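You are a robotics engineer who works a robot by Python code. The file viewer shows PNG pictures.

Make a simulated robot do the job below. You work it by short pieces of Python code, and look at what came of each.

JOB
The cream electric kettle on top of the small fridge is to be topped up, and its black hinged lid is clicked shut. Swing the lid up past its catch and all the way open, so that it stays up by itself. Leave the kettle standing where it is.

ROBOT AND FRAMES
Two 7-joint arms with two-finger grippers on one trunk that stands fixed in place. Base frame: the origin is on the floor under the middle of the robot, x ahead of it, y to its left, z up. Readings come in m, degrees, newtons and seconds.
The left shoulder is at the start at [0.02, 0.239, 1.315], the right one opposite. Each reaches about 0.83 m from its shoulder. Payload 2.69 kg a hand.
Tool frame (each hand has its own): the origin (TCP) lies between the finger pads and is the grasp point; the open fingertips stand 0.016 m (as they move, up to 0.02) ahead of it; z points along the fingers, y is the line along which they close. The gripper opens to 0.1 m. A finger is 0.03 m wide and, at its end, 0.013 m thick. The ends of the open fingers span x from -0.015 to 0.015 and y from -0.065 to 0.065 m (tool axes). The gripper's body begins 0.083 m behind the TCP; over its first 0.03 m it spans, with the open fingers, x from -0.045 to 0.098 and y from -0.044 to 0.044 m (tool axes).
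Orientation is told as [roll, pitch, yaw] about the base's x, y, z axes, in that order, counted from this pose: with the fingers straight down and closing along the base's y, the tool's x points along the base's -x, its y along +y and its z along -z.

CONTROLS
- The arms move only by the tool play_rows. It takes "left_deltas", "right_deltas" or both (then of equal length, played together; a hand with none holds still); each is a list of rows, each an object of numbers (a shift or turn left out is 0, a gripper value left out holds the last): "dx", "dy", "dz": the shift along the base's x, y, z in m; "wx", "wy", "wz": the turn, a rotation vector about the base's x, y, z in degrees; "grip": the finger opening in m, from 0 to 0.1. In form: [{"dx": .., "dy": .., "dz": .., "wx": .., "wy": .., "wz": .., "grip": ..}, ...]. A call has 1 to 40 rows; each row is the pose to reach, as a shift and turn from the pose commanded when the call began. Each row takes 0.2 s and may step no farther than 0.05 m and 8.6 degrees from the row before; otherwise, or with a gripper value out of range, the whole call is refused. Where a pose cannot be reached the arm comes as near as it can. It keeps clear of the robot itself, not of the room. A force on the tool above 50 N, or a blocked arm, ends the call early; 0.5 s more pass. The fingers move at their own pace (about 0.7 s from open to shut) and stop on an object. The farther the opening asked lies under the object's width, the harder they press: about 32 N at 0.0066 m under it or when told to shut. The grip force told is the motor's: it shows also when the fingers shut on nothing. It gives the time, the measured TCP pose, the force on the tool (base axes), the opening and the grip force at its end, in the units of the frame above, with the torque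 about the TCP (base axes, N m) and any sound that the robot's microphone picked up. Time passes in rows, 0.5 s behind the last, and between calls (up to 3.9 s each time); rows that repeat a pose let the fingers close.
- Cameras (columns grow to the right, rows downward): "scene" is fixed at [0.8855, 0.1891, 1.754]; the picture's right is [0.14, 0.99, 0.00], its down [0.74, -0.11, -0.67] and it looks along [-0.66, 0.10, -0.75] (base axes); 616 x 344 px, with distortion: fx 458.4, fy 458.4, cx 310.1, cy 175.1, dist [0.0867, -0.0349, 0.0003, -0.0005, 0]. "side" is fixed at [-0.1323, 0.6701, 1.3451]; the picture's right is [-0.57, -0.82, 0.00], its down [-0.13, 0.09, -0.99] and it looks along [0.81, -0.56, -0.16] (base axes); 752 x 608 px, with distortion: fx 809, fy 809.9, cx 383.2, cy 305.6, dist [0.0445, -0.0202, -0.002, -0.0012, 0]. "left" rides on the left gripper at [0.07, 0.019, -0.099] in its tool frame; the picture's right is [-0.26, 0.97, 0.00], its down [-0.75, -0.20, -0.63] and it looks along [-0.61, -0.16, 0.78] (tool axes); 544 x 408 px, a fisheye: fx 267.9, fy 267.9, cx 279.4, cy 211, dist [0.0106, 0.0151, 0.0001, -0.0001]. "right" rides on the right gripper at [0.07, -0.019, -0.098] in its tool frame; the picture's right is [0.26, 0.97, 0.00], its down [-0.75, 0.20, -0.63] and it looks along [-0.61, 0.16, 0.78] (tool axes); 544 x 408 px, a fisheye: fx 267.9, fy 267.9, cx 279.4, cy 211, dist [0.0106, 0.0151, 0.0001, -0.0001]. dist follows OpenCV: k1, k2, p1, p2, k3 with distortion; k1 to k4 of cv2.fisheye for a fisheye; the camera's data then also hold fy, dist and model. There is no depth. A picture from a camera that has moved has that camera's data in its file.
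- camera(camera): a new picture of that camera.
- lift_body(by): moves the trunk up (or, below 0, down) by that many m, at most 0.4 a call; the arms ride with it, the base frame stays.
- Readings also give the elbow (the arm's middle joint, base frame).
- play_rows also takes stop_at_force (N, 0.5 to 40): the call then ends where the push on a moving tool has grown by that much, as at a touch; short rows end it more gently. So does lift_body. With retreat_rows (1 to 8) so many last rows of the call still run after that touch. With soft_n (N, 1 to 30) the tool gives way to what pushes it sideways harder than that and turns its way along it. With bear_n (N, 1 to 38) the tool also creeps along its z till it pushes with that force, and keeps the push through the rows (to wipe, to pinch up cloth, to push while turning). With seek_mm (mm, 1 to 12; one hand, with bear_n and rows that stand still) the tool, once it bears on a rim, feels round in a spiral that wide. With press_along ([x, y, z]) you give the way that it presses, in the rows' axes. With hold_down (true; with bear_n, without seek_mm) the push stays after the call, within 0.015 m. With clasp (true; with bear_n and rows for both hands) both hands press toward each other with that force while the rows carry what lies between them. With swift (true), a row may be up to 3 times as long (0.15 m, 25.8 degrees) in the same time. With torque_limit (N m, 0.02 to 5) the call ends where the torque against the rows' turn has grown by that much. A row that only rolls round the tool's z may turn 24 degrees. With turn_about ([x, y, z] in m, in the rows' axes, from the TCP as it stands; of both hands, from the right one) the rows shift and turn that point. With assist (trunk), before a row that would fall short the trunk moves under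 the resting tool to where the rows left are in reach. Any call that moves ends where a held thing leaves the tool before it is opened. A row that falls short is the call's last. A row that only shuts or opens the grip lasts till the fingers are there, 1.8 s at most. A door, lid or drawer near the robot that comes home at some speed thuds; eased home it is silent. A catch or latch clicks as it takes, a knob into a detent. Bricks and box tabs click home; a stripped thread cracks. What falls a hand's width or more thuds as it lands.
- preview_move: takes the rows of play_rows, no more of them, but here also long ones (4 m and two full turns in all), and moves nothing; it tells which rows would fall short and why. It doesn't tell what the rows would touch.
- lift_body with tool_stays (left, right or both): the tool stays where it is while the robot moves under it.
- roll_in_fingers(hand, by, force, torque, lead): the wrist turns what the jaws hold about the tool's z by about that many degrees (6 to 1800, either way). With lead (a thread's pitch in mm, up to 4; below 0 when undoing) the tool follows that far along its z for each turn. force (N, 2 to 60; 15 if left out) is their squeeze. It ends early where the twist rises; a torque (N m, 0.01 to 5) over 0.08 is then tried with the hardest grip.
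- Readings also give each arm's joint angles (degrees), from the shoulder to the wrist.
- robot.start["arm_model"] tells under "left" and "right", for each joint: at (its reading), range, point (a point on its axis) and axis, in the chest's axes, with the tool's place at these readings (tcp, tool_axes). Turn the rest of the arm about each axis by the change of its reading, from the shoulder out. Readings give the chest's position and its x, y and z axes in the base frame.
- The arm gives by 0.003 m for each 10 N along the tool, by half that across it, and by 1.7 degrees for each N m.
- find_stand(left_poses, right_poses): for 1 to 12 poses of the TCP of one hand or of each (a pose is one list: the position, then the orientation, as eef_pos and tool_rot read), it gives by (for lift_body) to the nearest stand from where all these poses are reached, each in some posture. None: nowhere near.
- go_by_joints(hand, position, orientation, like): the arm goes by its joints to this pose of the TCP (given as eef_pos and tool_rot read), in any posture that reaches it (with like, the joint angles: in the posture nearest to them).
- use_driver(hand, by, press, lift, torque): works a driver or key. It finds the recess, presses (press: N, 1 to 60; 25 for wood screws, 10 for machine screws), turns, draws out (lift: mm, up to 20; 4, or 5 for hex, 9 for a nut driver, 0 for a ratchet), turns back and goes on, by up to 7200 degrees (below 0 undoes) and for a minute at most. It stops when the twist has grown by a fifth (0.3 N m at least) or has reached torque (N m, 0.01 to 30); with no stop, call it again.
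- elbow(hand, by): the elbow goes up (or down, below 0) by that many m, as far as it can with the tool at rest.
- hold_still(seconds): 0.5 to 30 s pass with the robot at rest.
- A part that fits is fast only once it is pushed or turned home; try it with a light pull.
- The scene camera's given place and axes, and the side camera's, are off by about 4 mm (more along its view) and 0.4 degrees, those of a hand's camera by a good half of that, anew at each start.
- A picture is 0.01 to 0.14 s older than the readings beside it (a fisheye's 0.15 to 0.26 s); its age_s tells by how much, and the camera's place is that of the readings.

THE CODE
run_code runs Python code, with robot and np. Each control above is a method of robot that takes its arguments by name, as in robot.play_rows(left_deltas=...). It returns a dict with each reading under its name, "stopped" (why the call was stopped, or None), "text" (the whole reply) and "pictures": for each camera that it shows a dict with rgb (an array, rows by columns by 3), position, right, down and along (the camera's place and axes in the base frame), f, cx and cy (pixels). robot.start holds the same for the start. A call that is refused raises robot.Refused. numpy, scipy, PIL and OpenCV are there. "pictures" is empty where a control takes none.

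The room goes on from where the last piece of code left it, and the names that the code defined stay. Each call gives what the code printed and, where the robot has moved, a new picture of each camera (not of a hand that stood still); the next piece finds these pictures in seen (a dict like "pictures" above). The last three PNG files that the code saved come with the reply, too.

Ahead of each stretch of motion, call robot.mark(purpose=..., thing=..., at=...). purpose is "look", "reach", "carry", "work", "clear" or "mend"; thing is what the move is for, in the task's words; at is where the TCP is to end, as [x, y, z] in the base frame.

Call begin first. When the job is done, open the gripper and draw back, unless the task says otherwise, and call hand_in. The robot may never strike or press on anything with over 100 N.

Request:
begin()

```text
The code runs in /workdir/runs/start0.
time: 0.0
left_eef_pos: [0.4166, 0.4272, 1.3483]
left_tool_rot: [-0.1, -0.1, 0.0]
left_contact_force: [-0.4, 0.3, 0.1]
left_moment: [0.0, 0.04, 0.03]
left_gripper_width: 0.0999
left_grip_force: 0.0
left_joint angles: [160.9, 0.2, -34.9, 89.6, 11.7, -74.0, -36.6]
left_elbow: [0.1472, 0.2585, 1.6105]
right_eef_pos: [0.4279, 0.0566, 1.282]
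right_tool_rot: [-0.1, 0.1, 0.1]
right_contact_force: [-0.6, 0.2, 0.5]
right_moment: [0.02, 0.01, -0.01]
right_gripper_width: 0.1
right_grip_force: 0.0
right_joint angles: [127.5, 1.1, 73.5, 79.4, 129.0, 84.1, -109.3]
right_elbow: [0.2797, -0.215, 1.5039]
trunk travel left (down, up): [-0.541, 0.149]
chest position: [0.0223, 0.0002, 1.3141]
chest axes: [[0.9999, 0.0, -0.0173], [0.0, 1.0, 0.0], [0.0173, 0.0, 0.9999]]
at 0 s; pictures: scene, right, left, side
```

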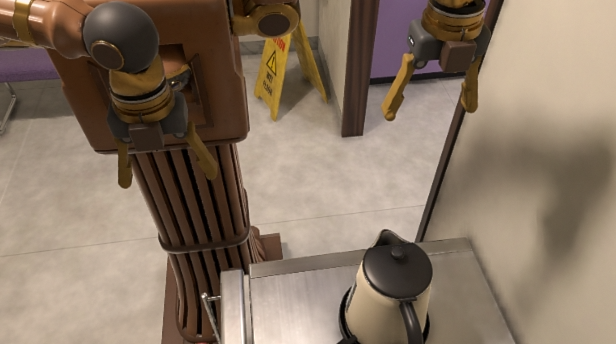

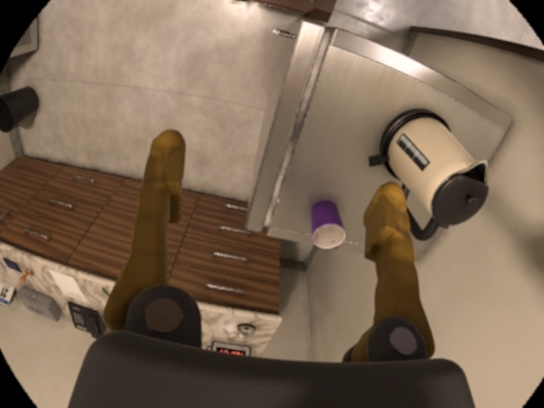

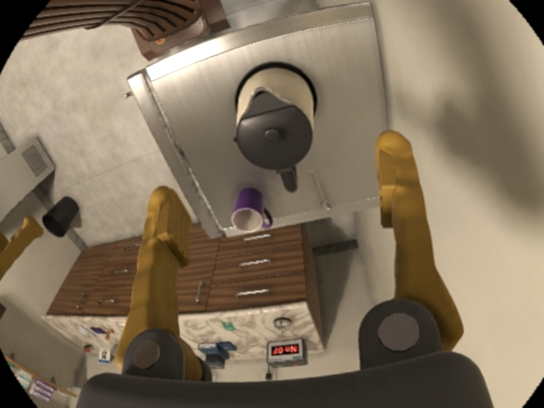

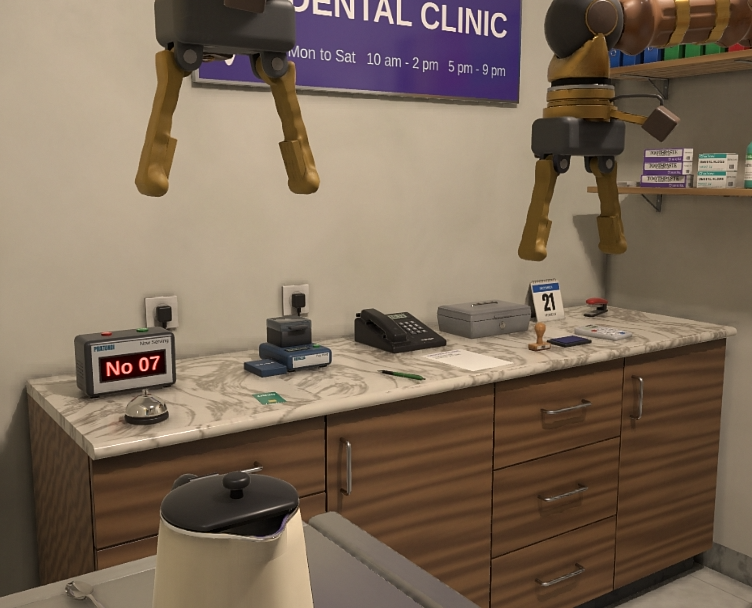

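```python
from PIL import Image
import cv2
P=robot.start['pictures']
for k,v in P.items():
    print(k,{a:(b if a!='rgb' else b.shape) for a,b in v.items()})
def crop(p,box,s,name):
    im=Image.fromarray(p['rgb']).crop(box); im=im.resize((im.width*s,im.height*s),Image.BICUBIC); im.save(name)
crop(P['scene'],(320,214,460,344),7,'a.png')
crop(P['side'],(140,450,340,608),5,'b.png')
crop(P['left'],(210,50,350,210),6,'c.png')
print(robot.start['arm_model'])
```

```text
scene {'position': array([0.8855, 0.1891, 1.754 ]), 'right': array([0.1438, 0.9896, 0.    ]), 'down': array([ 0.7382, -0.1072, -0.666 ]), 'along': array([-0.6591,  0.0957, -0.7459]), 'f': 458.4, 'cx': 310.1, 'cy': 175.1, 'fy': 458.4, 'dist': array([ 0.0867, -0.0349,  0.0003, -0.0005,  0.    ]), 'model': 'radial', 'age_s': 0.079, 'rgb': (344, 616, 3)}
right {'position': array([0.3571, 0.0385, 1.3797]), 'right': array([-0.2576,  0.9663, -0.0015]), 'down': array([0.7512, 0.2012, 0.6286]), 'along': array([ 0.6078,  0.1608, -0.7777]), 'f': 267.9, 'cx': 279.4, 'cy': 211.0, 'fy': 267.9, 'dist': array([ 0.0106,  0.0151,  0.0001, -0.0001]), 'model': 'fisheye', 'age_s': 0.25, 'rgb': (408, 544, 3)}
left {'position': array([0.3453, 0.4452, 1.4476]), 'right': array([ 0.2568,  0.9665, -0.0033]), 'down': array([ 0.7515, -0.1975,  0.6295]), 'along': array([ 0.6078, -0.1641, -0.777 ]), 'f': 267.9, 'cx': 279.4, 'cy': 211.0, 'fy': 267.9, 'dist': array([ 0.0106,  0.0151,  0.0001, -0.0001]), 'model': 'fisheye', 'age_s': 0.239, 'rgb': (408, 544, 3)}
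side {'position': array([-0.1323,  0.6701,  1.3451]), 'right': array([-0.5677, -0.8232,  0.    ]), 'down': array([-0.1348,  0.093 , -0.9865]), 'along': array([ 0.8121, -0.56  , -0.1638]), 'f': 809.0, 'cx': 383.2, 'cy': 305.6, 'fy': 809.9, 'dist': array([ 0.0445, -0.0202, -0.002 , -0.0012,  0.    ]), 'model': 'radial', 'age_s': 0.098, 'rgb': (608, 752, 3)}
{'left': {'at': [160.94, 0.19, -34.94, 89.64, 11.75, -74.03, -36.62], 'range': [[-66.0, 170.0], [-23.0, 147.0], [-147.0, 147.0], [2.0, 144.0], [-164.0, 164.0], [-115.0, 115.0], [-172.0, 172.0]], 'point': [[-0.0027, 0.1697, 0.0004], [-0.0027, 0.2388, 0.0004], [0.0273, 0.2391, 0.0924], [0.1203, 0.2568, 0.2993], [0.2037, 0.3113, 0.3037], [0.3616, 0.4272, 0.2531], [0.3635, 0.4271, 0.1981]], 'axis': [[0.0, -1.0, 0.0], [-0.9507, 0.0, 0.3101], [-0.3101, -0.0033, -0.9507], [-0.5454, 0.8197, 0.175], [-0.7806, -0.5728, 0.25], [0.5961, -0.8026, 0.0225], [-0.0343, 0.0026, 0.9994]], 'slides': [False, False, False, False, False, False, False], 'tcp': [0.3687, 0.4267, 0.0482], 'tool_axes': [[-0.9994, -0.0001, -0.0343], [0.0, 1.0, -0.0026], [0.0343, -0.0026, -0.9994]]}, 'right': {'at': [127.54, 1.06, 73.49, 79.36, 128.99, 84.14, -109.32], 'range': [[-66.0, 170.0], [-23.0, 147.0], [-147.0, 147.0], [2.0, 144.0], [-164.0, 164.0], [-115.0, 115.0], [-172.0, 172.0]], 'point': [[-0.0027, -0.1698, 0.0004], [-0.0027, -0.2389, 0.0004], [0.0729, -0.2407, 0.0606], [0.2551, -0.2165, 0.1949], [0.3084, -0.1328, 0.2054], [0.3756, 0.0571, 0.1866], [0.3774, 0.0571, 0.1317]], 'axis': [[0.0, -1.0, 0.0], [0.6229, 0.0, -0.7823], [0.7822, -0.0184, 0.6228], [-0.5931, 0.284, 0.7533], [0.3319, 0.9387, -0.0926], [-0.9433, 0.3304, -0.0321], [0.0335, -0.0016, -0.9994]], 'slides': [False, False, False, False, False, False, False], 'tcp': [0.3824, 0.0568, -0.0182],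 'tool_axes': [[-0.9994, -0.0004, -0.0335], [-0.0004, 1.0, -0.0016], [0.0335, -0.0016, -0.9994]]}}
at 0 s; pictures: a.png, b.png, c.png
```

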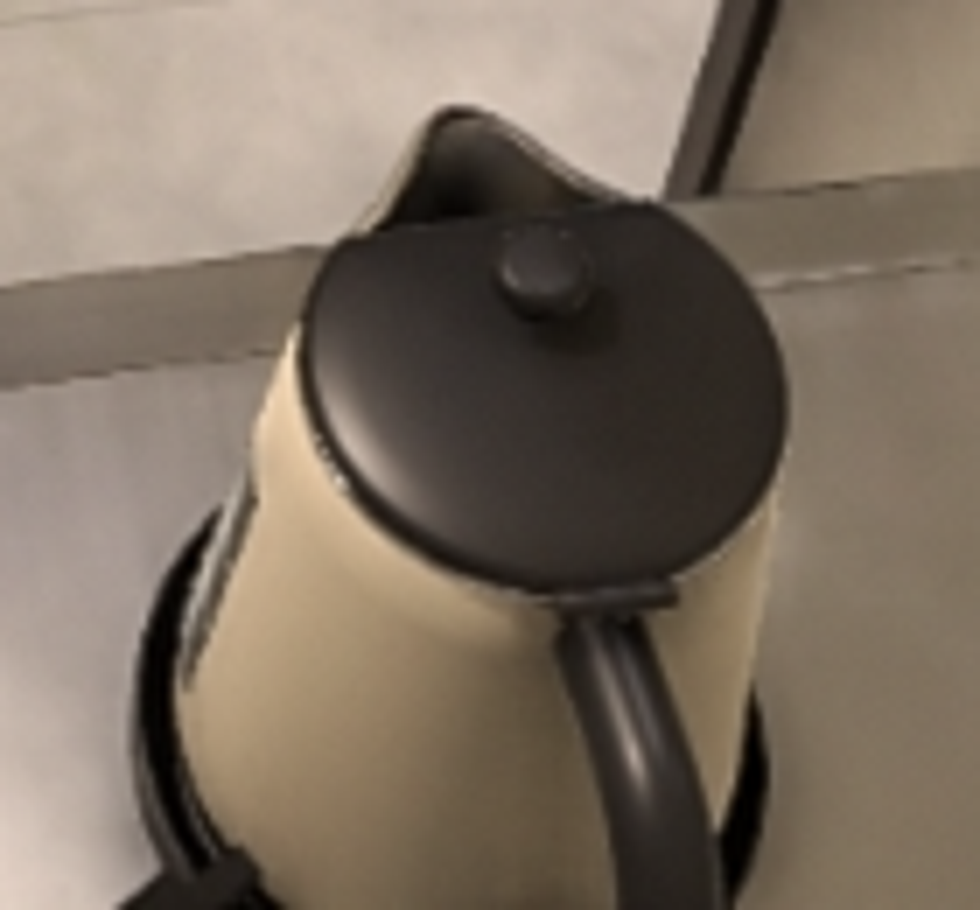

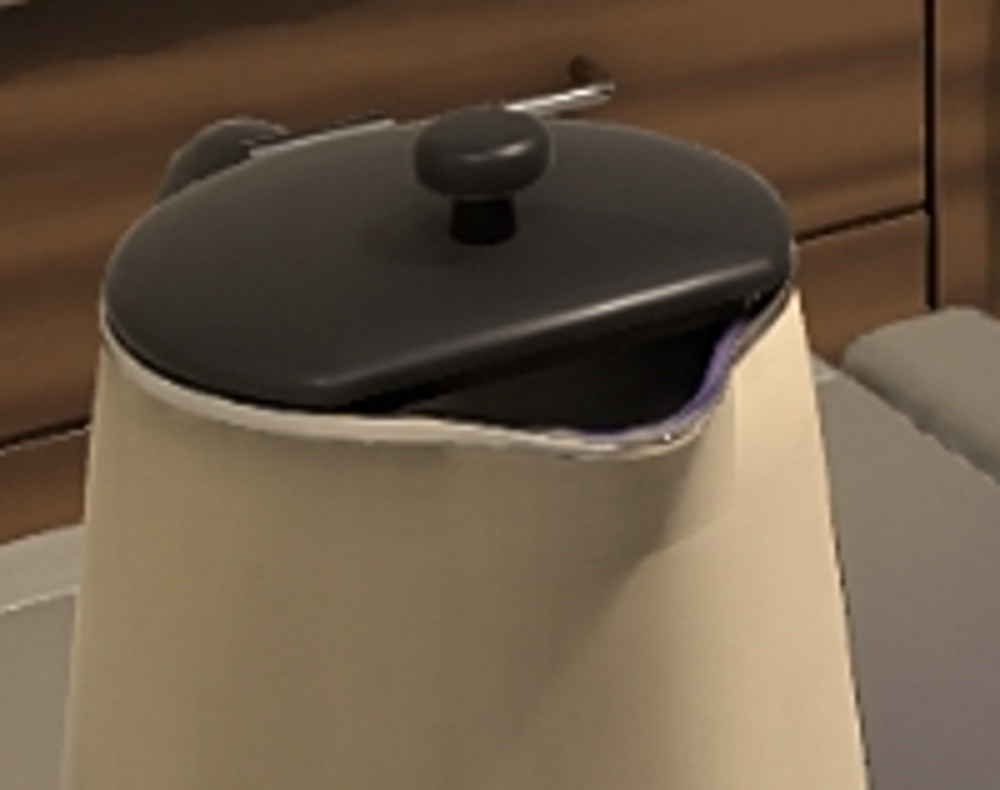

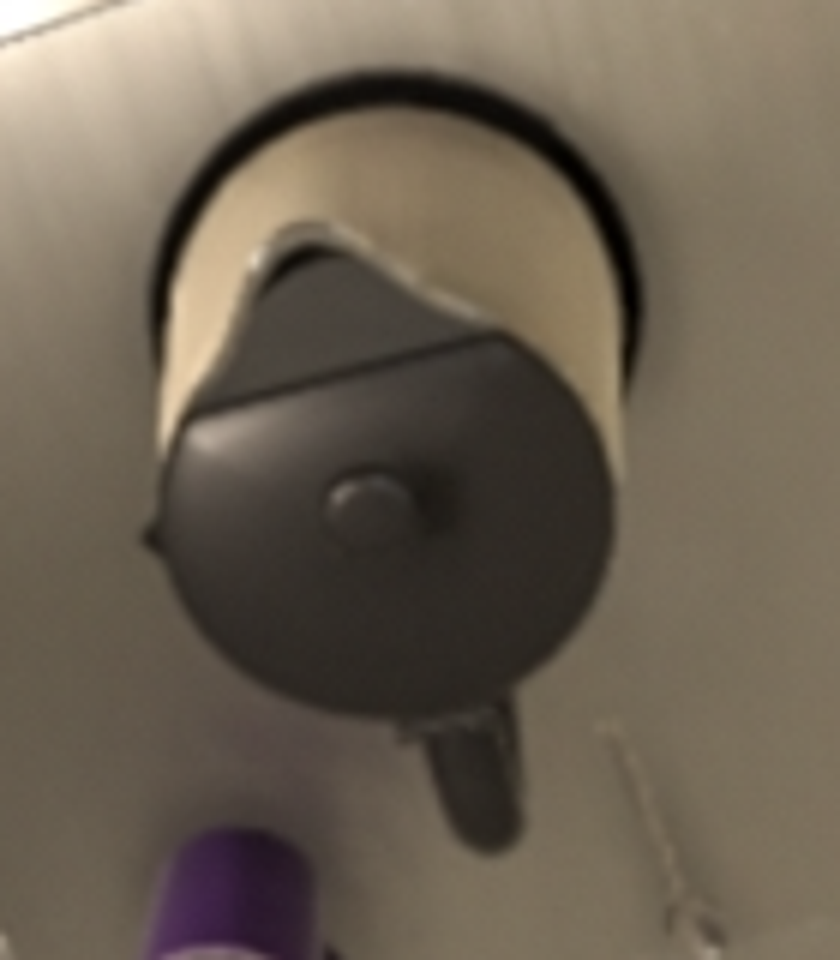

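```python
def ray(p,u,v):
    K=np.array([[p['f'],0,p['cx']],[0,p['fy'],p['cy']],[0,0,1.]])
    pt=np.array([[[u,v]]],float)
    if p['model']=='fisheye': n=cv2.fisheye.undistortPoints(pt,K,np.array(p['dist'],float))[0,0]
    else: n=cv2.undistortPoints(pt,K,np.array(p['dist'],float))[0,0]
    d=n[0]*p['right']+n[1]*p['down']+p['along']
    return np.array(p['position']),d/np.linalg.norm(d)
def proj(p,X):
    X=np.atleast_2d(X)-p['position']
    c=np.stack([X@p['right'],X@p['down'],X@p['along']],1)
    K=np.array([[p['f'],0,p['cx']],[0,p['fy'],p['cy']],[0,0,1.]])
    if p['model']=='fisheye': o=cv2.fisheye.projectPoints(c[None],np.zeros(3),np.zeros(3),K,np.array(p['dist'],float))[0]
    else: o=cv2.projectPoints(c,np.zeros(3),np.zeros(3),K,np.array(p['dist'],float))[0]
    return o.reshape(-1,2)
def tri(obs):
    A=np.zeros((3,3));b=np.zeros(3)
    rs=[ray(*o) for o in obs]
    for o,d in rs:
        M=np.eye(3)-np.outer(d,d);A+=M;b+=M@o
    X=np.linalg.solve(A,b)
    return X.round(4),[round(float(np.linalg.norm(np.cross(X-o,d))),4) for o,d in rs]
def onz(p,u,v,z):
    o,d=ray(p,u,v);return o+d*(z-o[2])/d[2]
def un(box,s,x,y): return (box[0]+(x+.5)/s-.5, box[1]+(y+.5)/s-.5)
S=lambda x,y:(P['scene'],*un((320,214),7,x,y))
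D=lambda x,y:(P['side'],*un((140,450),5,x,y))
L=lambda x,y:(P['left'],*un((210,50),6,x,y))
print('knob',tri([S(543,270),D(482,153),L(372,513)]))
print('knob sd',tri([S(543,270),D(482,153)]))
print('spout',tri([S(458,108),D(650,447),L(305,230)]))
print('corner L',tri([S(655,205),D(320,390),L(497,337)]))
print('corner R',tri([S(345,243),D(775,265),L(190,420)]))
print('hinge L',tri([S(675,595),D(245,153),L(505,705)]))
print('hinge R',tri([S(555,605),D(390,125),L(398,735)]))
crop(P['right'],(360,95,510,250),6,'c.png')
```

```text
knob (array([0.4888, 0.3954, 1.083 ]), [0.0013, 0.0017, 0.002])
knob sd (array([0.4871, 0.3967, 1.0822]), [0.0002, 0.0002])
spout (array([0.4221, 0.3963, 1.0556]), [0.0018, 0.0023, 0.0021])
corner L (array([0.4605, 0.4357, 1.0606]), [0.0012, 0.0023, 0.0027])
corner R (array([0.4607, 0.3547, 1.0617]), [0.001, 0.0008, 0.0012])
hinge L (array([0.5634, 0.4101, 1.0606]), [0.0007, 0.0004, 0.0004])
hinge R (array([0.5634, 0.3809, 1.0612]), [0.0012, 0.0018, 0.002])
at 0 s; pictures: c.png
```

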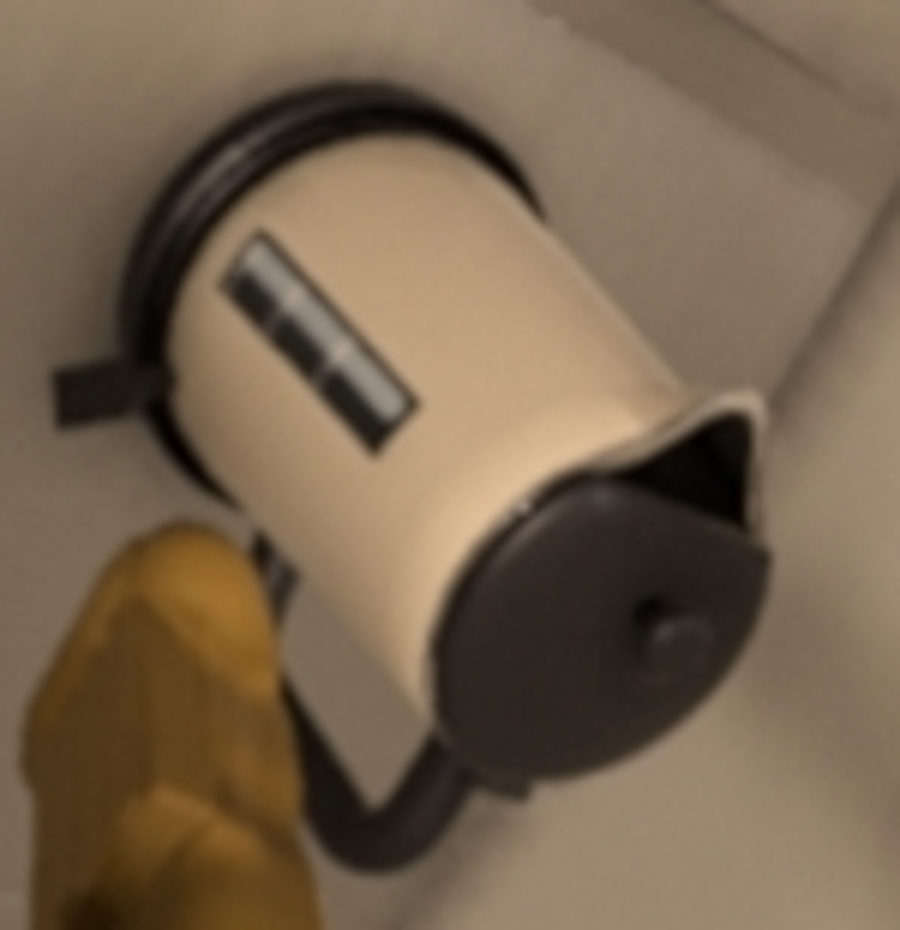

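```python
Rr=lambda x,y:(P['right'],*un((360,95),6,x,y))
print('knob',tri([S(543,270),D(482,153),L(372,513),Rr(678,650)]))
print('hinge R',tri([S(555,605),D(390,125),L(398,735),Rr(470,782)]))
print('hinge L',tri([S(675,595),D(245,153),L(505,705),Rr(525,795)]))
crop(P['side'],(120,20,340,210),5,'a.png')
crop(P['side'],(500,90,700,270),5,'b.png')
crop(P['side'],(200,460,280,520),12,'c.png')
for pose in [[0.488,0.396,1.088,0,-30,0],[0.488,0.396,1.088,0,30,0],[0.59,0.396,1.14,0,0,0],[0.605,0.396,1.135,0,0,0],[0.62,0.396,1.13,0,0,0],[0.605,0.396,1.135,0,5,0],[0.605,0.396,1.135,0,10,0],[0.605,0.396,1.135,0,-10,0]]:
    try:
        r=robot.find_stand(left_poses=[pose]); print(pose,r['text'])
    except Exception as e: print(pose,e)
```

```text
knob (array([0.4878, 0.3965, 1.0854]), [0.0012, 0.0032, 0.0028, 0.0039])
hinge R (array([0.5618, 0.3822, 1.0633]), [0.0018, 0.0028, 0.0029, 0.0039])
hinge L (array([0.5625, 0.4108, 1.0618]), [0.0018, 0.0007, 0.0005, 0.0022])
[0.488, 0.396, 1.088, 0, -30, 0] by: 0.0
[0.488, 0.396, 1.088, 0, 30, 0] by: None
[0.59, 0.396, 1.14, 0, 0, 0] by: None
[0.605, 0.396, 1.135, 0, 0, 0] by: None
[0.62, 0.396, 1.13, 0, 0, 0] by: None
[0.605, 0.396, 1.135, 0, 5, 0] by: None
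[0.605, 0.396, 1.135, 0, 10, 0] by: None
[0.605, 0.396, 1.135, 0, -10, 0] by: 0.0
at 0 s; pictures: scene, side, a.png, b.png, c.png
```

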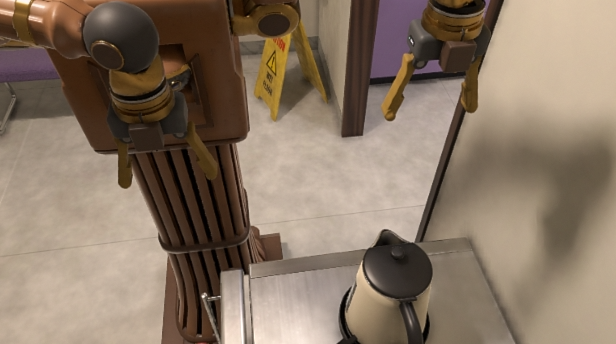

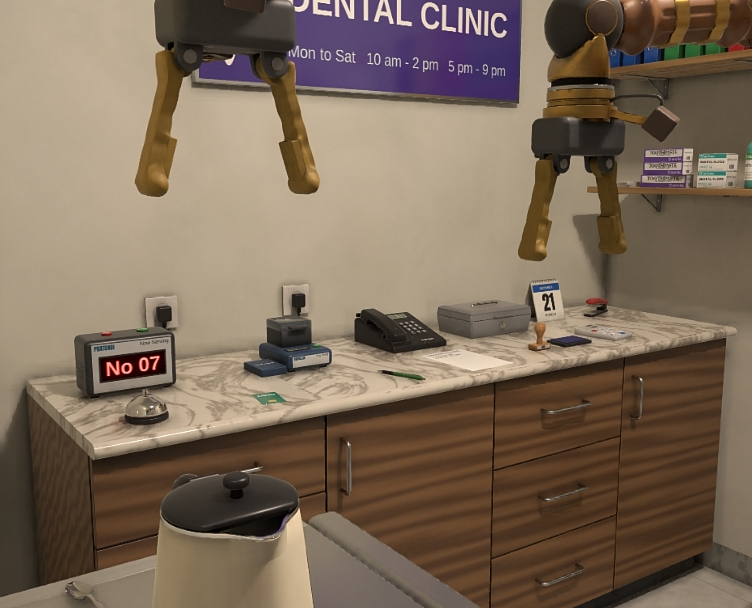

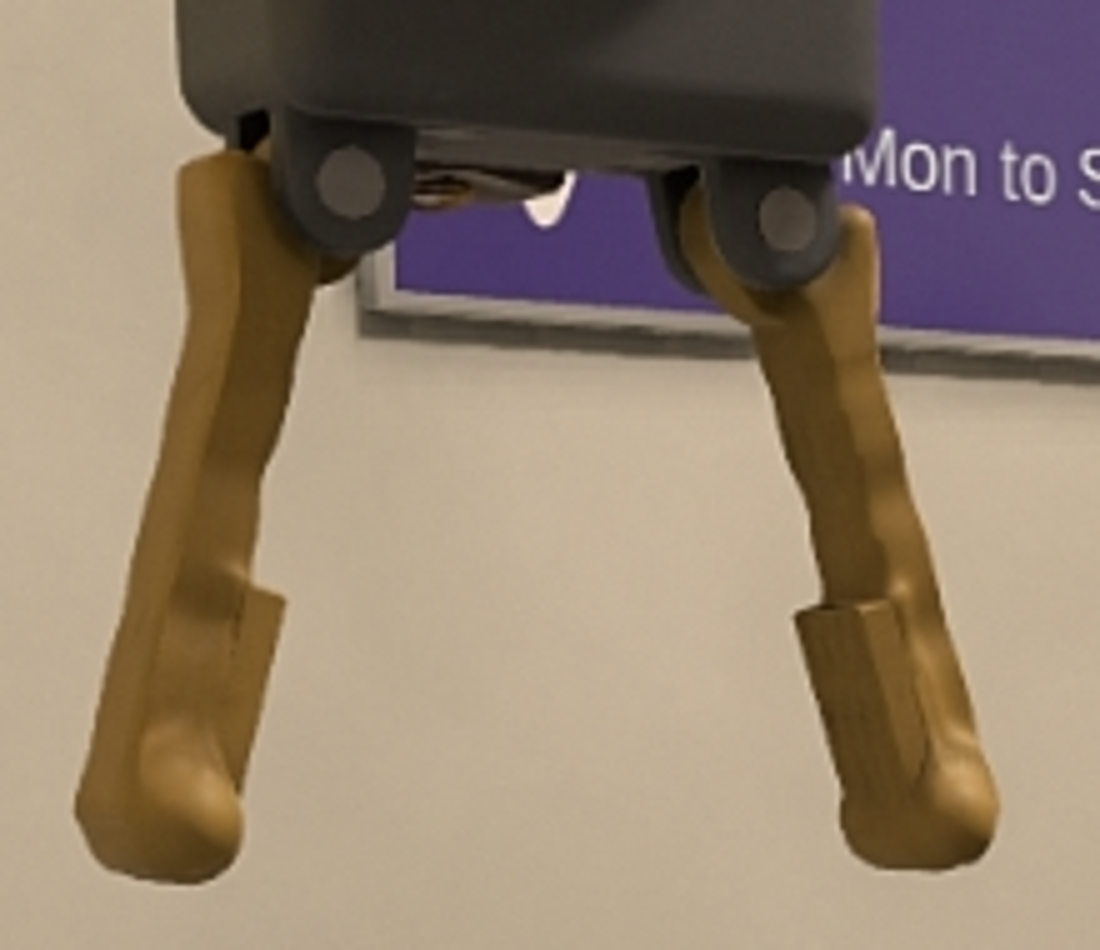

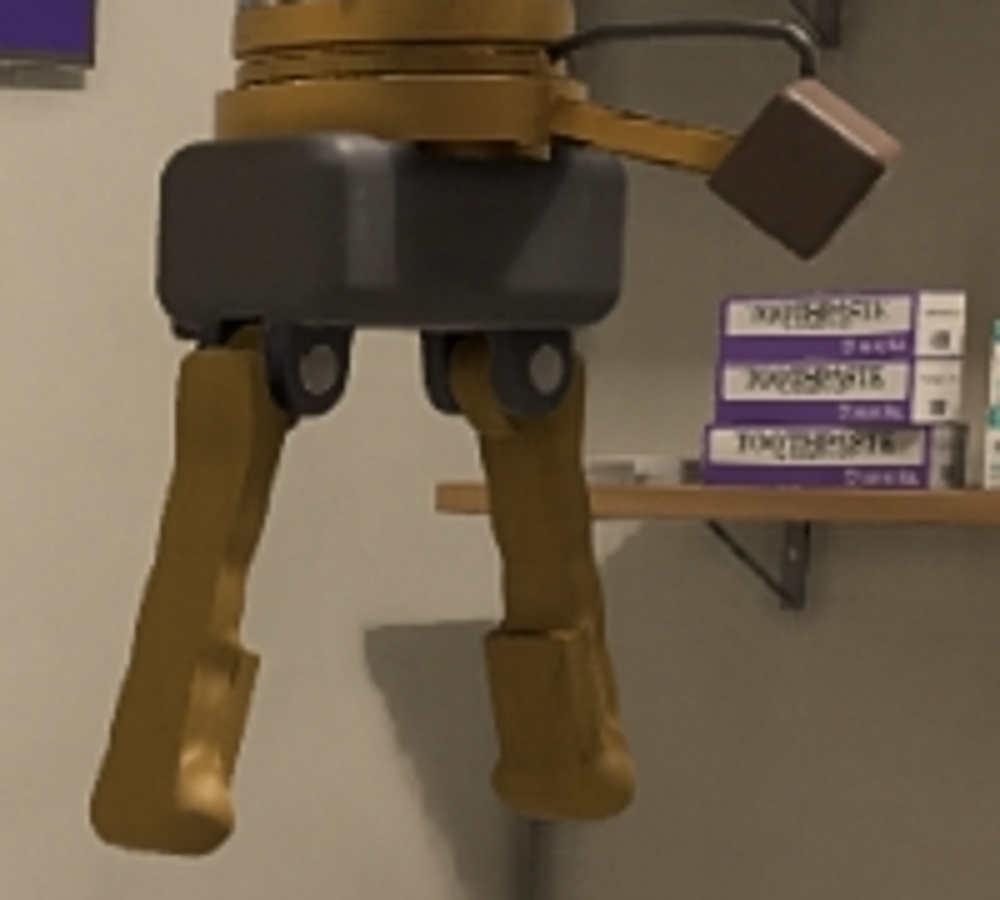

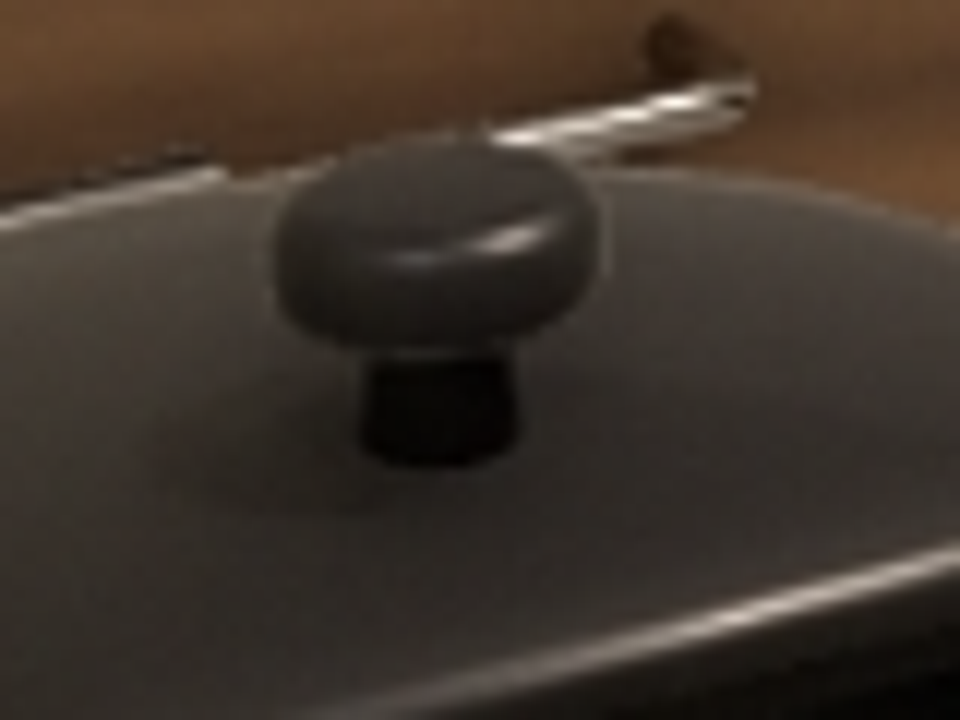

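```python
from scipy.spatial.transform import Rotation as Rot
p0=np.array(robot.start['left_eef_pos'])
def row(d,w,g=None):
    r=dict(dx=float(d[0]),dy=float(d[1]),dz=float(d[2]),wx=float(w[0]),wy=float(w[1]),wz=float(w[2]))
    if g is not None: r['grip']=float(g)
    return r
for x,z,pit in [(0.57,1.14,0),(0.58,1.14,0),(0.59,1.14,0),(0.6,1.135,0),(0.615,1.13,0),(0.6,1.135,-5),(0.615,1.13,-5),(0.615,1.13,-10)]:
    rows=[row(np.array([0.488,0.396,1.088])-p0,[0,-30,0]),row(np.array([0.53,0.396,1.135])-p0,[0,-10,0]),row(np.array([x,0.396,z])-p0,[0,pit,0])]
    r=robot.preview_move(left_deltas=rows); print(x,z,pit,r['text'])
```

```text
0.57 1.14 0 every row is in reach
0.58 1.14 0 every row is in reach
0.59 1.14 0 every row is in reach
0.6 1.135 0 every row is in reach
0.615 1.13 0 every row is in reach
0.6 1.135 -5 every row is in reach
0.615 1.13 -5 every row is in reach
0.615 1.13 -10 every row is in reach
at 0 s; pictures: scene, side
```

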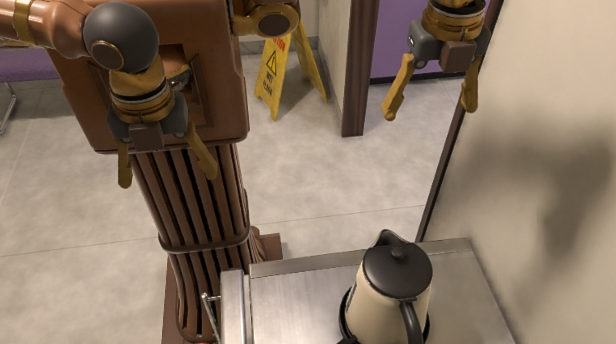

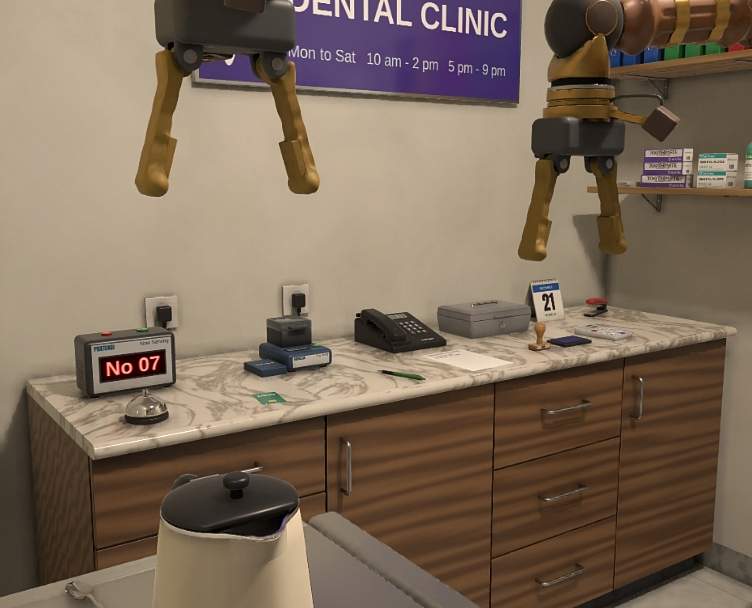

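```python
for x,z,pit in [(0.625,1.13,0),(0.635,1.13,0),(0.615,1.13,5),(0.615,1.13,10),(0.615,1.13,20)]:
    rows=[row(np.array([0.488,0.396,1.088])-p0,[0,-30,0]),row(np.array([0.53,0.396,1.135])-p0,[0,-10,0]),row(np.array([x,0.396,z])-p0,[0,pit,0])]
    r=robot.preview_move(left_deltas=rows); print(x,z,pit,r['text'])
from PIL import ImageDraw
def overlay(p,box,s,pts,name,lines=()):
    im=Image.fromarray(p['rgb']).crop(box); im=im.resize((im.width*s,im.height*s),Image.BICUBIC)
    d=ImageDraw.Draw(im)
    f=lambda uv:((uv[0]-box[0]+.5)*s-.5,(uv[1]-box[1]+.5)*s-.5)
    if len(pts):
      for uv in proj(p,np.array(pts,float)):
        x,y=f(uv); d.ellipse((x-2,y-2,x+2,y+2),fill=(0,255,0))
    for l in lines:
        d.line([f(uv) for uv in proj(p,np.array(l,float))],fill=(255,0,0))
    im.save(name)
pts=[]
for c in (p0,np.array(robot.start['right_eef_pos'])):
    pts.append(c)
    for sx in(-.015,.015):
        for sy in (-.065,-.052,.052,.065): pts.append(c+[sx,sy,-.016])
overlay(P['side'],(120,20,700,280),2,pts,'a.png')
overlay(P['scene'],(90,20,500,210),3,pts,'b.png')
```

```text
0.625 1.13 0 every row is in reach
0.635 1.13 0 left hand would fall short: row 3 (row 3: the arm is stretched; short by 0.008 m and 1.0 degrees; no clear posture reaches the last pose from here; it does with the tool turned by [21.0, -21.0, 0.0] degrees about the base axes; with assist the robot looks for a place from which the rows are in reach)
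0.615 1.13 5 left hand would fall short: row 3 (row 3: the arm is stretched; short by 0.004 m and 1.0 degrees; no clear posture reaches the last pose from here; it does with the tool turned by [0.0, -15.0, 0.0] degrees about the base axes; with assist the robot looks for a place from which the rows are in reach)
0.615 1.13 10 left hand would fall short: row 3 (row 3: the arm is stretched; short by 0.015 m and 3.0 degrees; no clear posture reaches the last pose from here; it does with the tool turned by [21.0, -21.0, -4.0] degrees about the base axes; with assist the robot looks for a place from which the rows are in reach)
0.615 1.13 20 left hand would fall short: row 3 (row 3: the arm is stretched; short by 0.028 m and 10.0 degrees; no clear posture reaches the last pose from here; it does with the tool turned by [0.0, -30.0, 0.0] degrees about the base axes; with assist the robot looks for a place from which the rows are in reach)
at 0 s; pictures: scene, side, a.png, b.png
```

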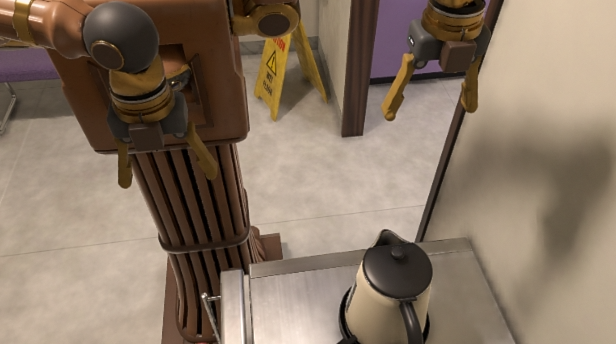

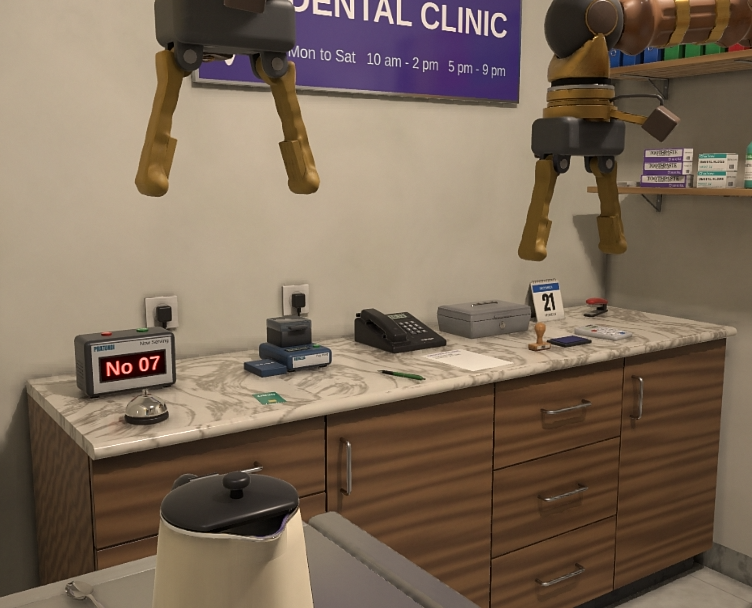

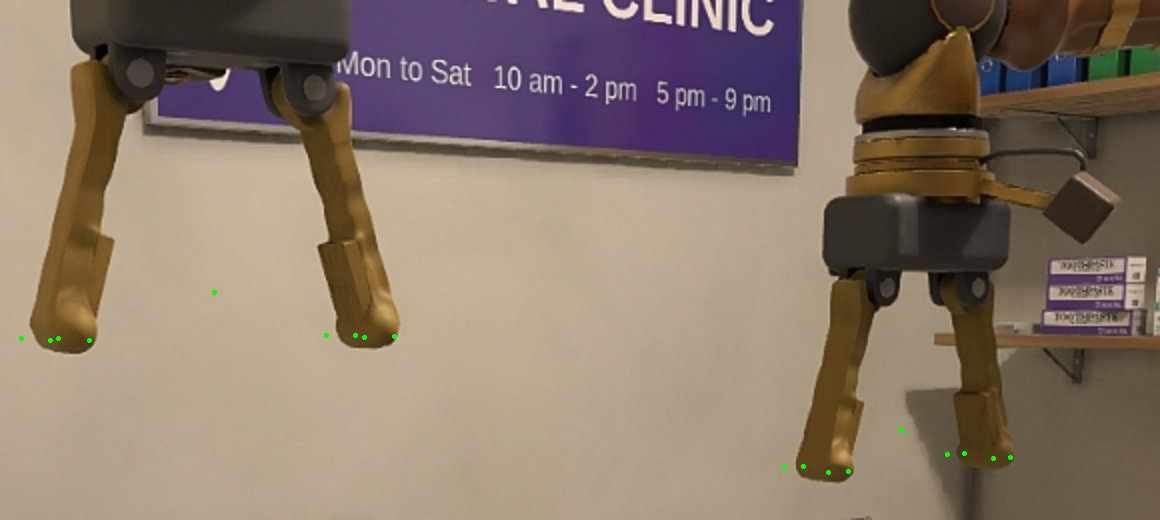

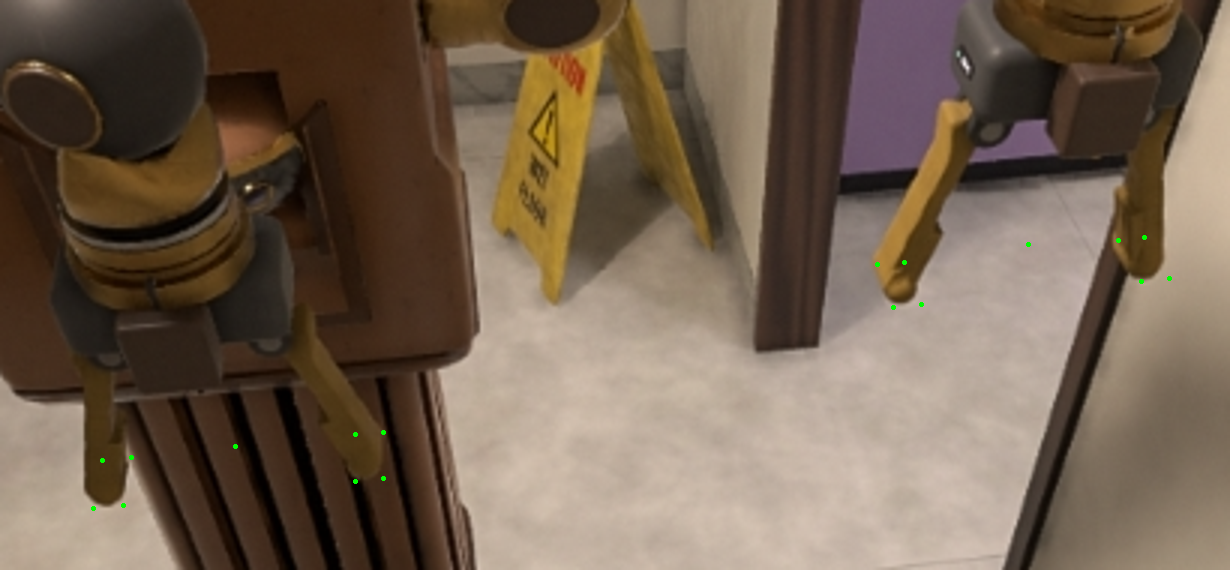

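```python
def axes(pit):
    R=Rot.from_euler('y',pit,degrees=True).as_matrix()@np.diag([-1,1,-1.]); return R
K=np.array([0.488,0.396,1.085]); pit=-35
Rg=axes(pit); G=K-Rg@np.array([0.004,0,0.010]); pre=G-0.03*Rg[:,2]
R0=Rot.from_euler('xyz',robot.start['left_tool_rot'],degrees=True)
w=(Rot.from_euler('y',pit,degrees=True)*R0.inv()).as_rotvec(degrees=True)
n=11
ease=lambda t:0.5-0.5*np.cos(np.pi*t)
rows=[row((pre-p0)*ease(i/n),w*ease(i/n),0.1-0.055*min(1,i/(n-2))) for i in range(1,n+1)]
pv=robot.preview_move(left_deltas=rows); print(pv['text'])
if 'every row' in pv['text']:
    robot.mark(purpose='reach',thing="knob of the kettle's black lid",at=G.tolist())
    r=robot.play_rows(left_deltas=rows); print(r['text'])
print(pre,G)
```

```text
every row is in reach
time: 3.5
left_eef_pos: [0.4648, 0.3941, 1.1203]
left_tool_rot: [-0.1, -34.9, 0.0]
left_contact_force: [0.0, 0.2, -0.7]
left_moment: [-0.01, 0.0, 0.02]
left_gripper_width: 0.0454
left_grip_force: 0.1
left_joint angles: [154.8, 33.6, -13.4, 124.1, 17.2, 10.7, -52.6]
left_elbow: [0.1615, 0.4212, 1.5435]
right_eef_pos: [0.4263, 0.0561, 1.2813]
right_tool_rot: [-0.1, 0.1, 0.1]
right_contact_force: [0.2, 0.0, 0.1]
right_moment: [0.0, 0.01, -0.05]
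right_gripper_width: 0.1
right_grip_force: 0.1
right_joint angles: [127.5, 1.1, 73.5, 79.5, 129.0, 84.1, -109.3]
right_elbow: [0.2835, -0.2177, 1.5036]
left joints allow a turn about the tool's z of: [240.0, -300.0]
trunk travel left (down, up): [-0.541, 0.149]
chest position: [0.0218, 0.0003, 1.3141]
chest axes: [[0.9999, 0.0, -0.0171], [0.0, 1.0, -0.0001], [0.0171, 0.0001, 0.9999]]
[0.46833355 0.396      1.12006039] [0.48554084 0.396      1.09548583]
at 3 s; pictures: scene, left, side
```

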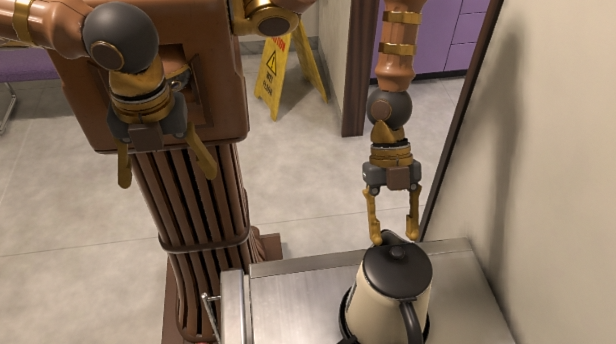

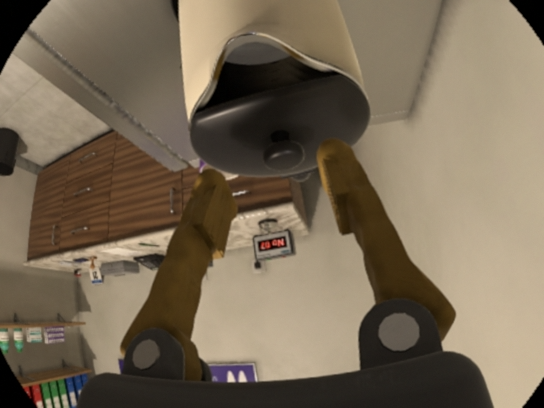

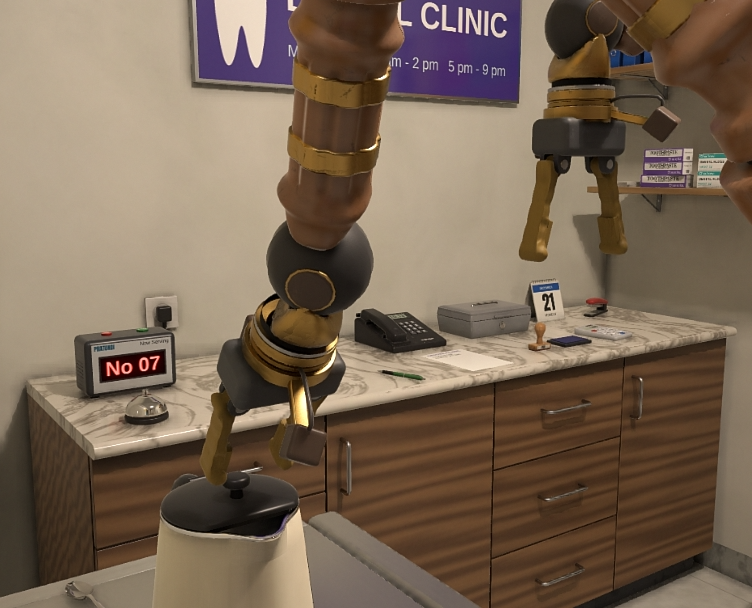

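```python
P1=dict(seen); r1=r
def toolR(r): return Rot.from_euler('xyz',r['left_tool_rot'],degrees=True).as_matrix()@np.diag([-1,1,-1.])
c=np.array(r['left_eef_pos']);Rt=toolR(r)
pts=[K,c]+[c+Rt@np.array([sx,sy,0.013]) for sx in(-.015,0,.015) for sy in(-.029,.029)]
overlay(P1['left'],(175,20,385,240),5,pts,'a.png')
overlay(P1['side'],(170,390,340,550),6,pts,'b.png')
overlay(P1['scene'],(350,190,450,310),8,pts,'c.png')
print({a:b for a,b in P1['left'].items() if a!='rgb'})
```

```text
{'position': array([0.352 , 0.4132, 1.1616]), 'right': array([0.2138, 0.966 , 0.1455]), 'down': array([ 0.255 , -0.1989,  0.9463]), 'along': array([ 0.943 , -0.1652, -0.2889]), 'f': 267.9, 'cx': 279.4, 'cy': 211.0, 'fy': 267.9, 'dist': array([ 0.0106,  0.0151,  0.0001, -0.0001]), 'model': 'fisheye', 'age_s': 0.252}
at 3 s; pictures: a.png, b.png, c.png
```

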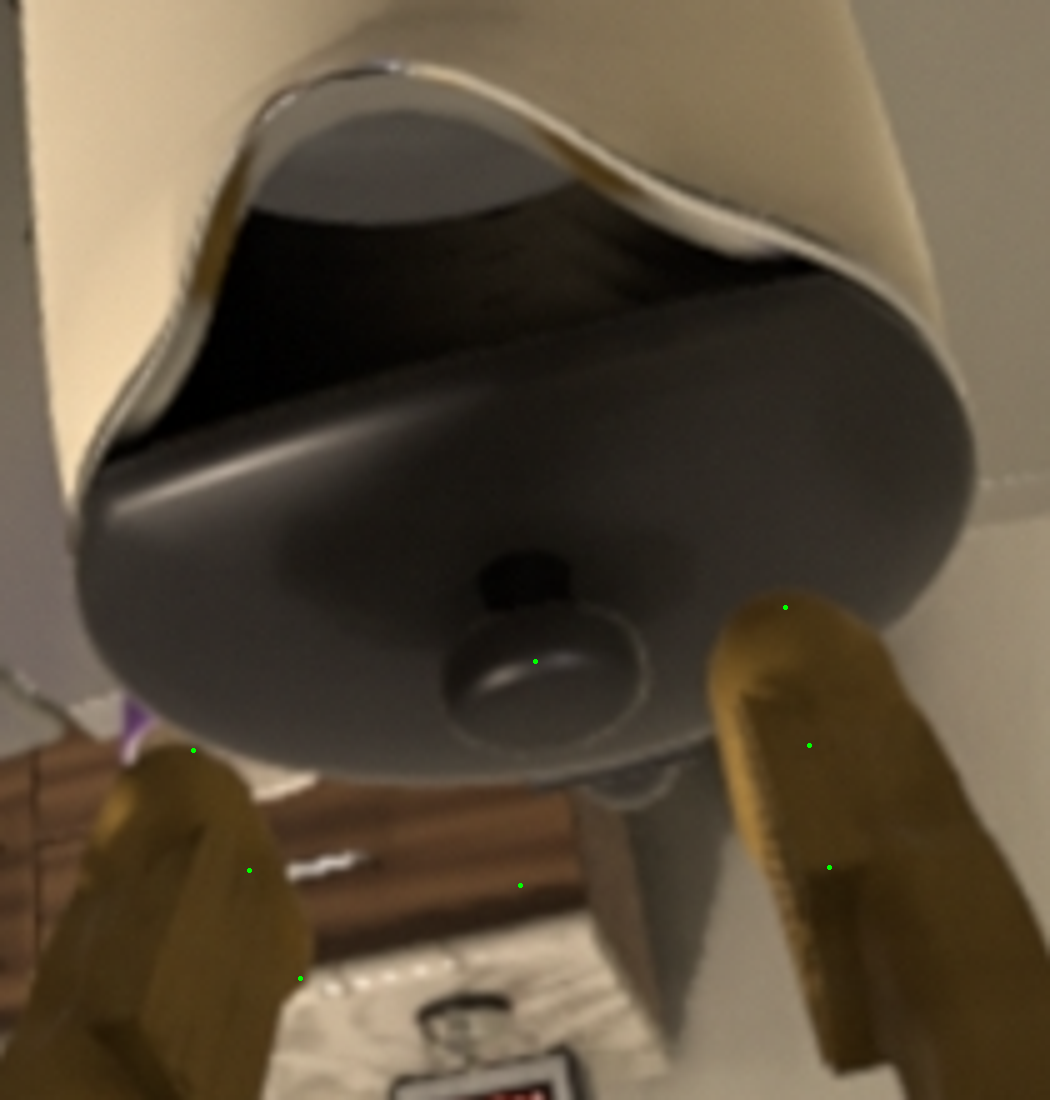

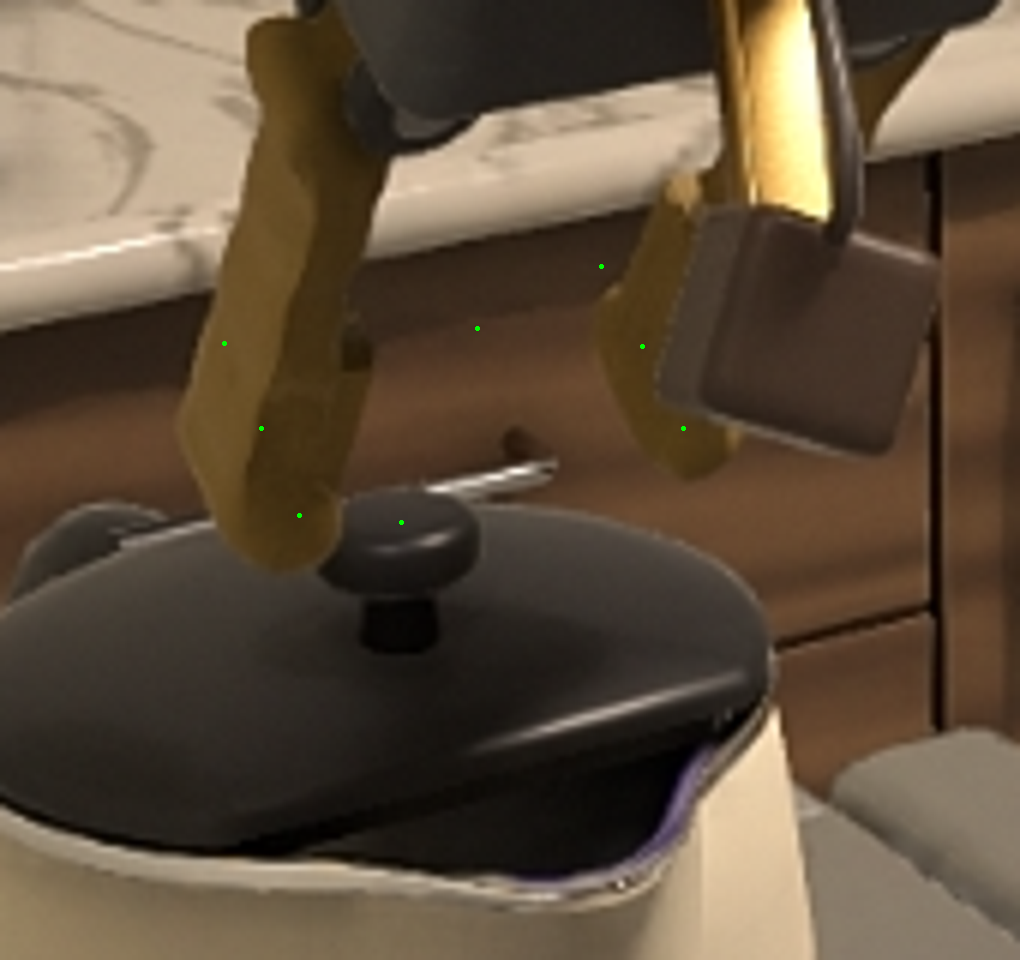

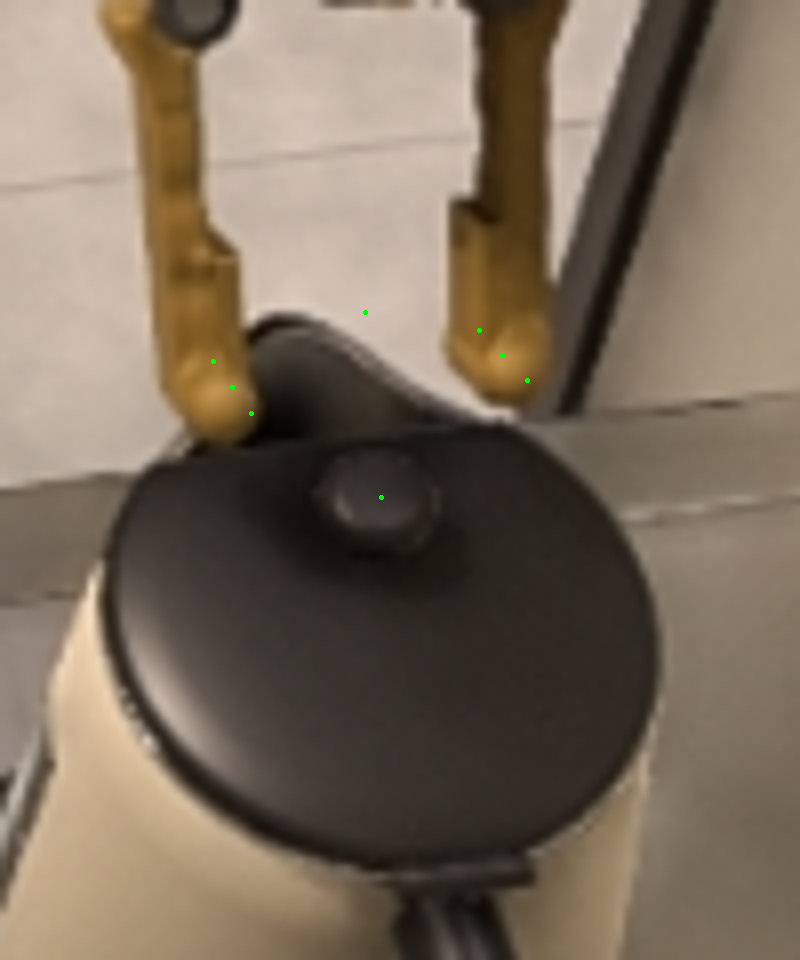

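```python
S1=lambda x,y:(P1['scene'],*un((350,190),8,x,y))
D1=lambda x,y:(P1['side'],*un((170,390),6,x,y))
L1=lambda x,y:(P1['left'],*un((175,20),5,x,y))
print('raw',tri([S1(378,502),D1(400,543),L1(546,676)]))
print('corr',tri([S1(391,505),D1(390,505),L1(571,671)]))
print('corr sd',tri([S1(391,505),D1(390,505)]))
print('LL',tri([L(372,513),L1(546,676)]))
print('stem base',tri([D1(400,637),L1(523,576),S1(372,555)]))
# finger capsules, raw
a=tri([S1(500,352),D1(258,465)]);b=tri([S1(208,385),D1(665,385)]);print(a,b, Rt.T@(a[0]-c),Rt.T@(b[0]-c))
print('knob sd raw',tri([S1(378,502),D1(400,543)]))
print('hinge sd raw',tri([S(675,595),D(245,157)]),tri([S(555,605),D(390,127)]))
print('corners sd raw',tri([S(655,205),D(320,390)]),tri([S(345,243),D(775,265)]))
print('corners L',onz(*L1(835,300),1.0625),onz(*L1(110,490),1.0625))
o,d1=ray(*L1(442,690));o,d2=ray(*L1(650,662));print('knob dia',np.arccos(d1@d2)*np.linalg.norm(K-o))
```

```text
raw (array([0.4887, 0.3961, 1.0841]), [0.0009, 0.0023, 0.0025])
corr (array([0.4904, 0.3979, 1.0864]), [0.0008, 0.0013, 0.0018])
corr sd (array([0.4909, 0.3967, 1.0868]), [0.0003, 0.0003])
LL (array([0.4885, 0.3956, 1.0871]), [0.0013, 0.0013])
stem base (array([0.4919, 0.3955, 1.0682]), [0.0019, 0.002, 0.0003])
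(array([0.469 , 0.4246, 1.1057]), [0.0005, 0.0005]) (array([0.4682, 0.3624, 1.1046]), [0.0011, 0.0011]) [0.00490869 0.03052505 0.01432398] [ 0.00619417 -0.03167408  0.01487698]
knob sd raw (array([0.4873, 0.3963, 1.0821]), [0.0003, 0.0003])
hinge sd raw (array([0.5629, 0.4102, 1.0599]), [0.0005, 0.0005]) (array([0.5616, 0.3821, 1.0599]), [0.0005, 0.0005])
corners sd raw (array([0.4595, 0.4374, 1.0603]), [0.0008, 0.0008]) (array([0.4598, 0.3555, 1.0613]), [0.0004, 0.0004])
corners L [0.46341598 0.43789641 1.0625    ] [0.46315954 0.35424538 1.0625    ]
knob dia 0.024415687228702007
at 3 s; pictures: none, as the robot has not moved
```

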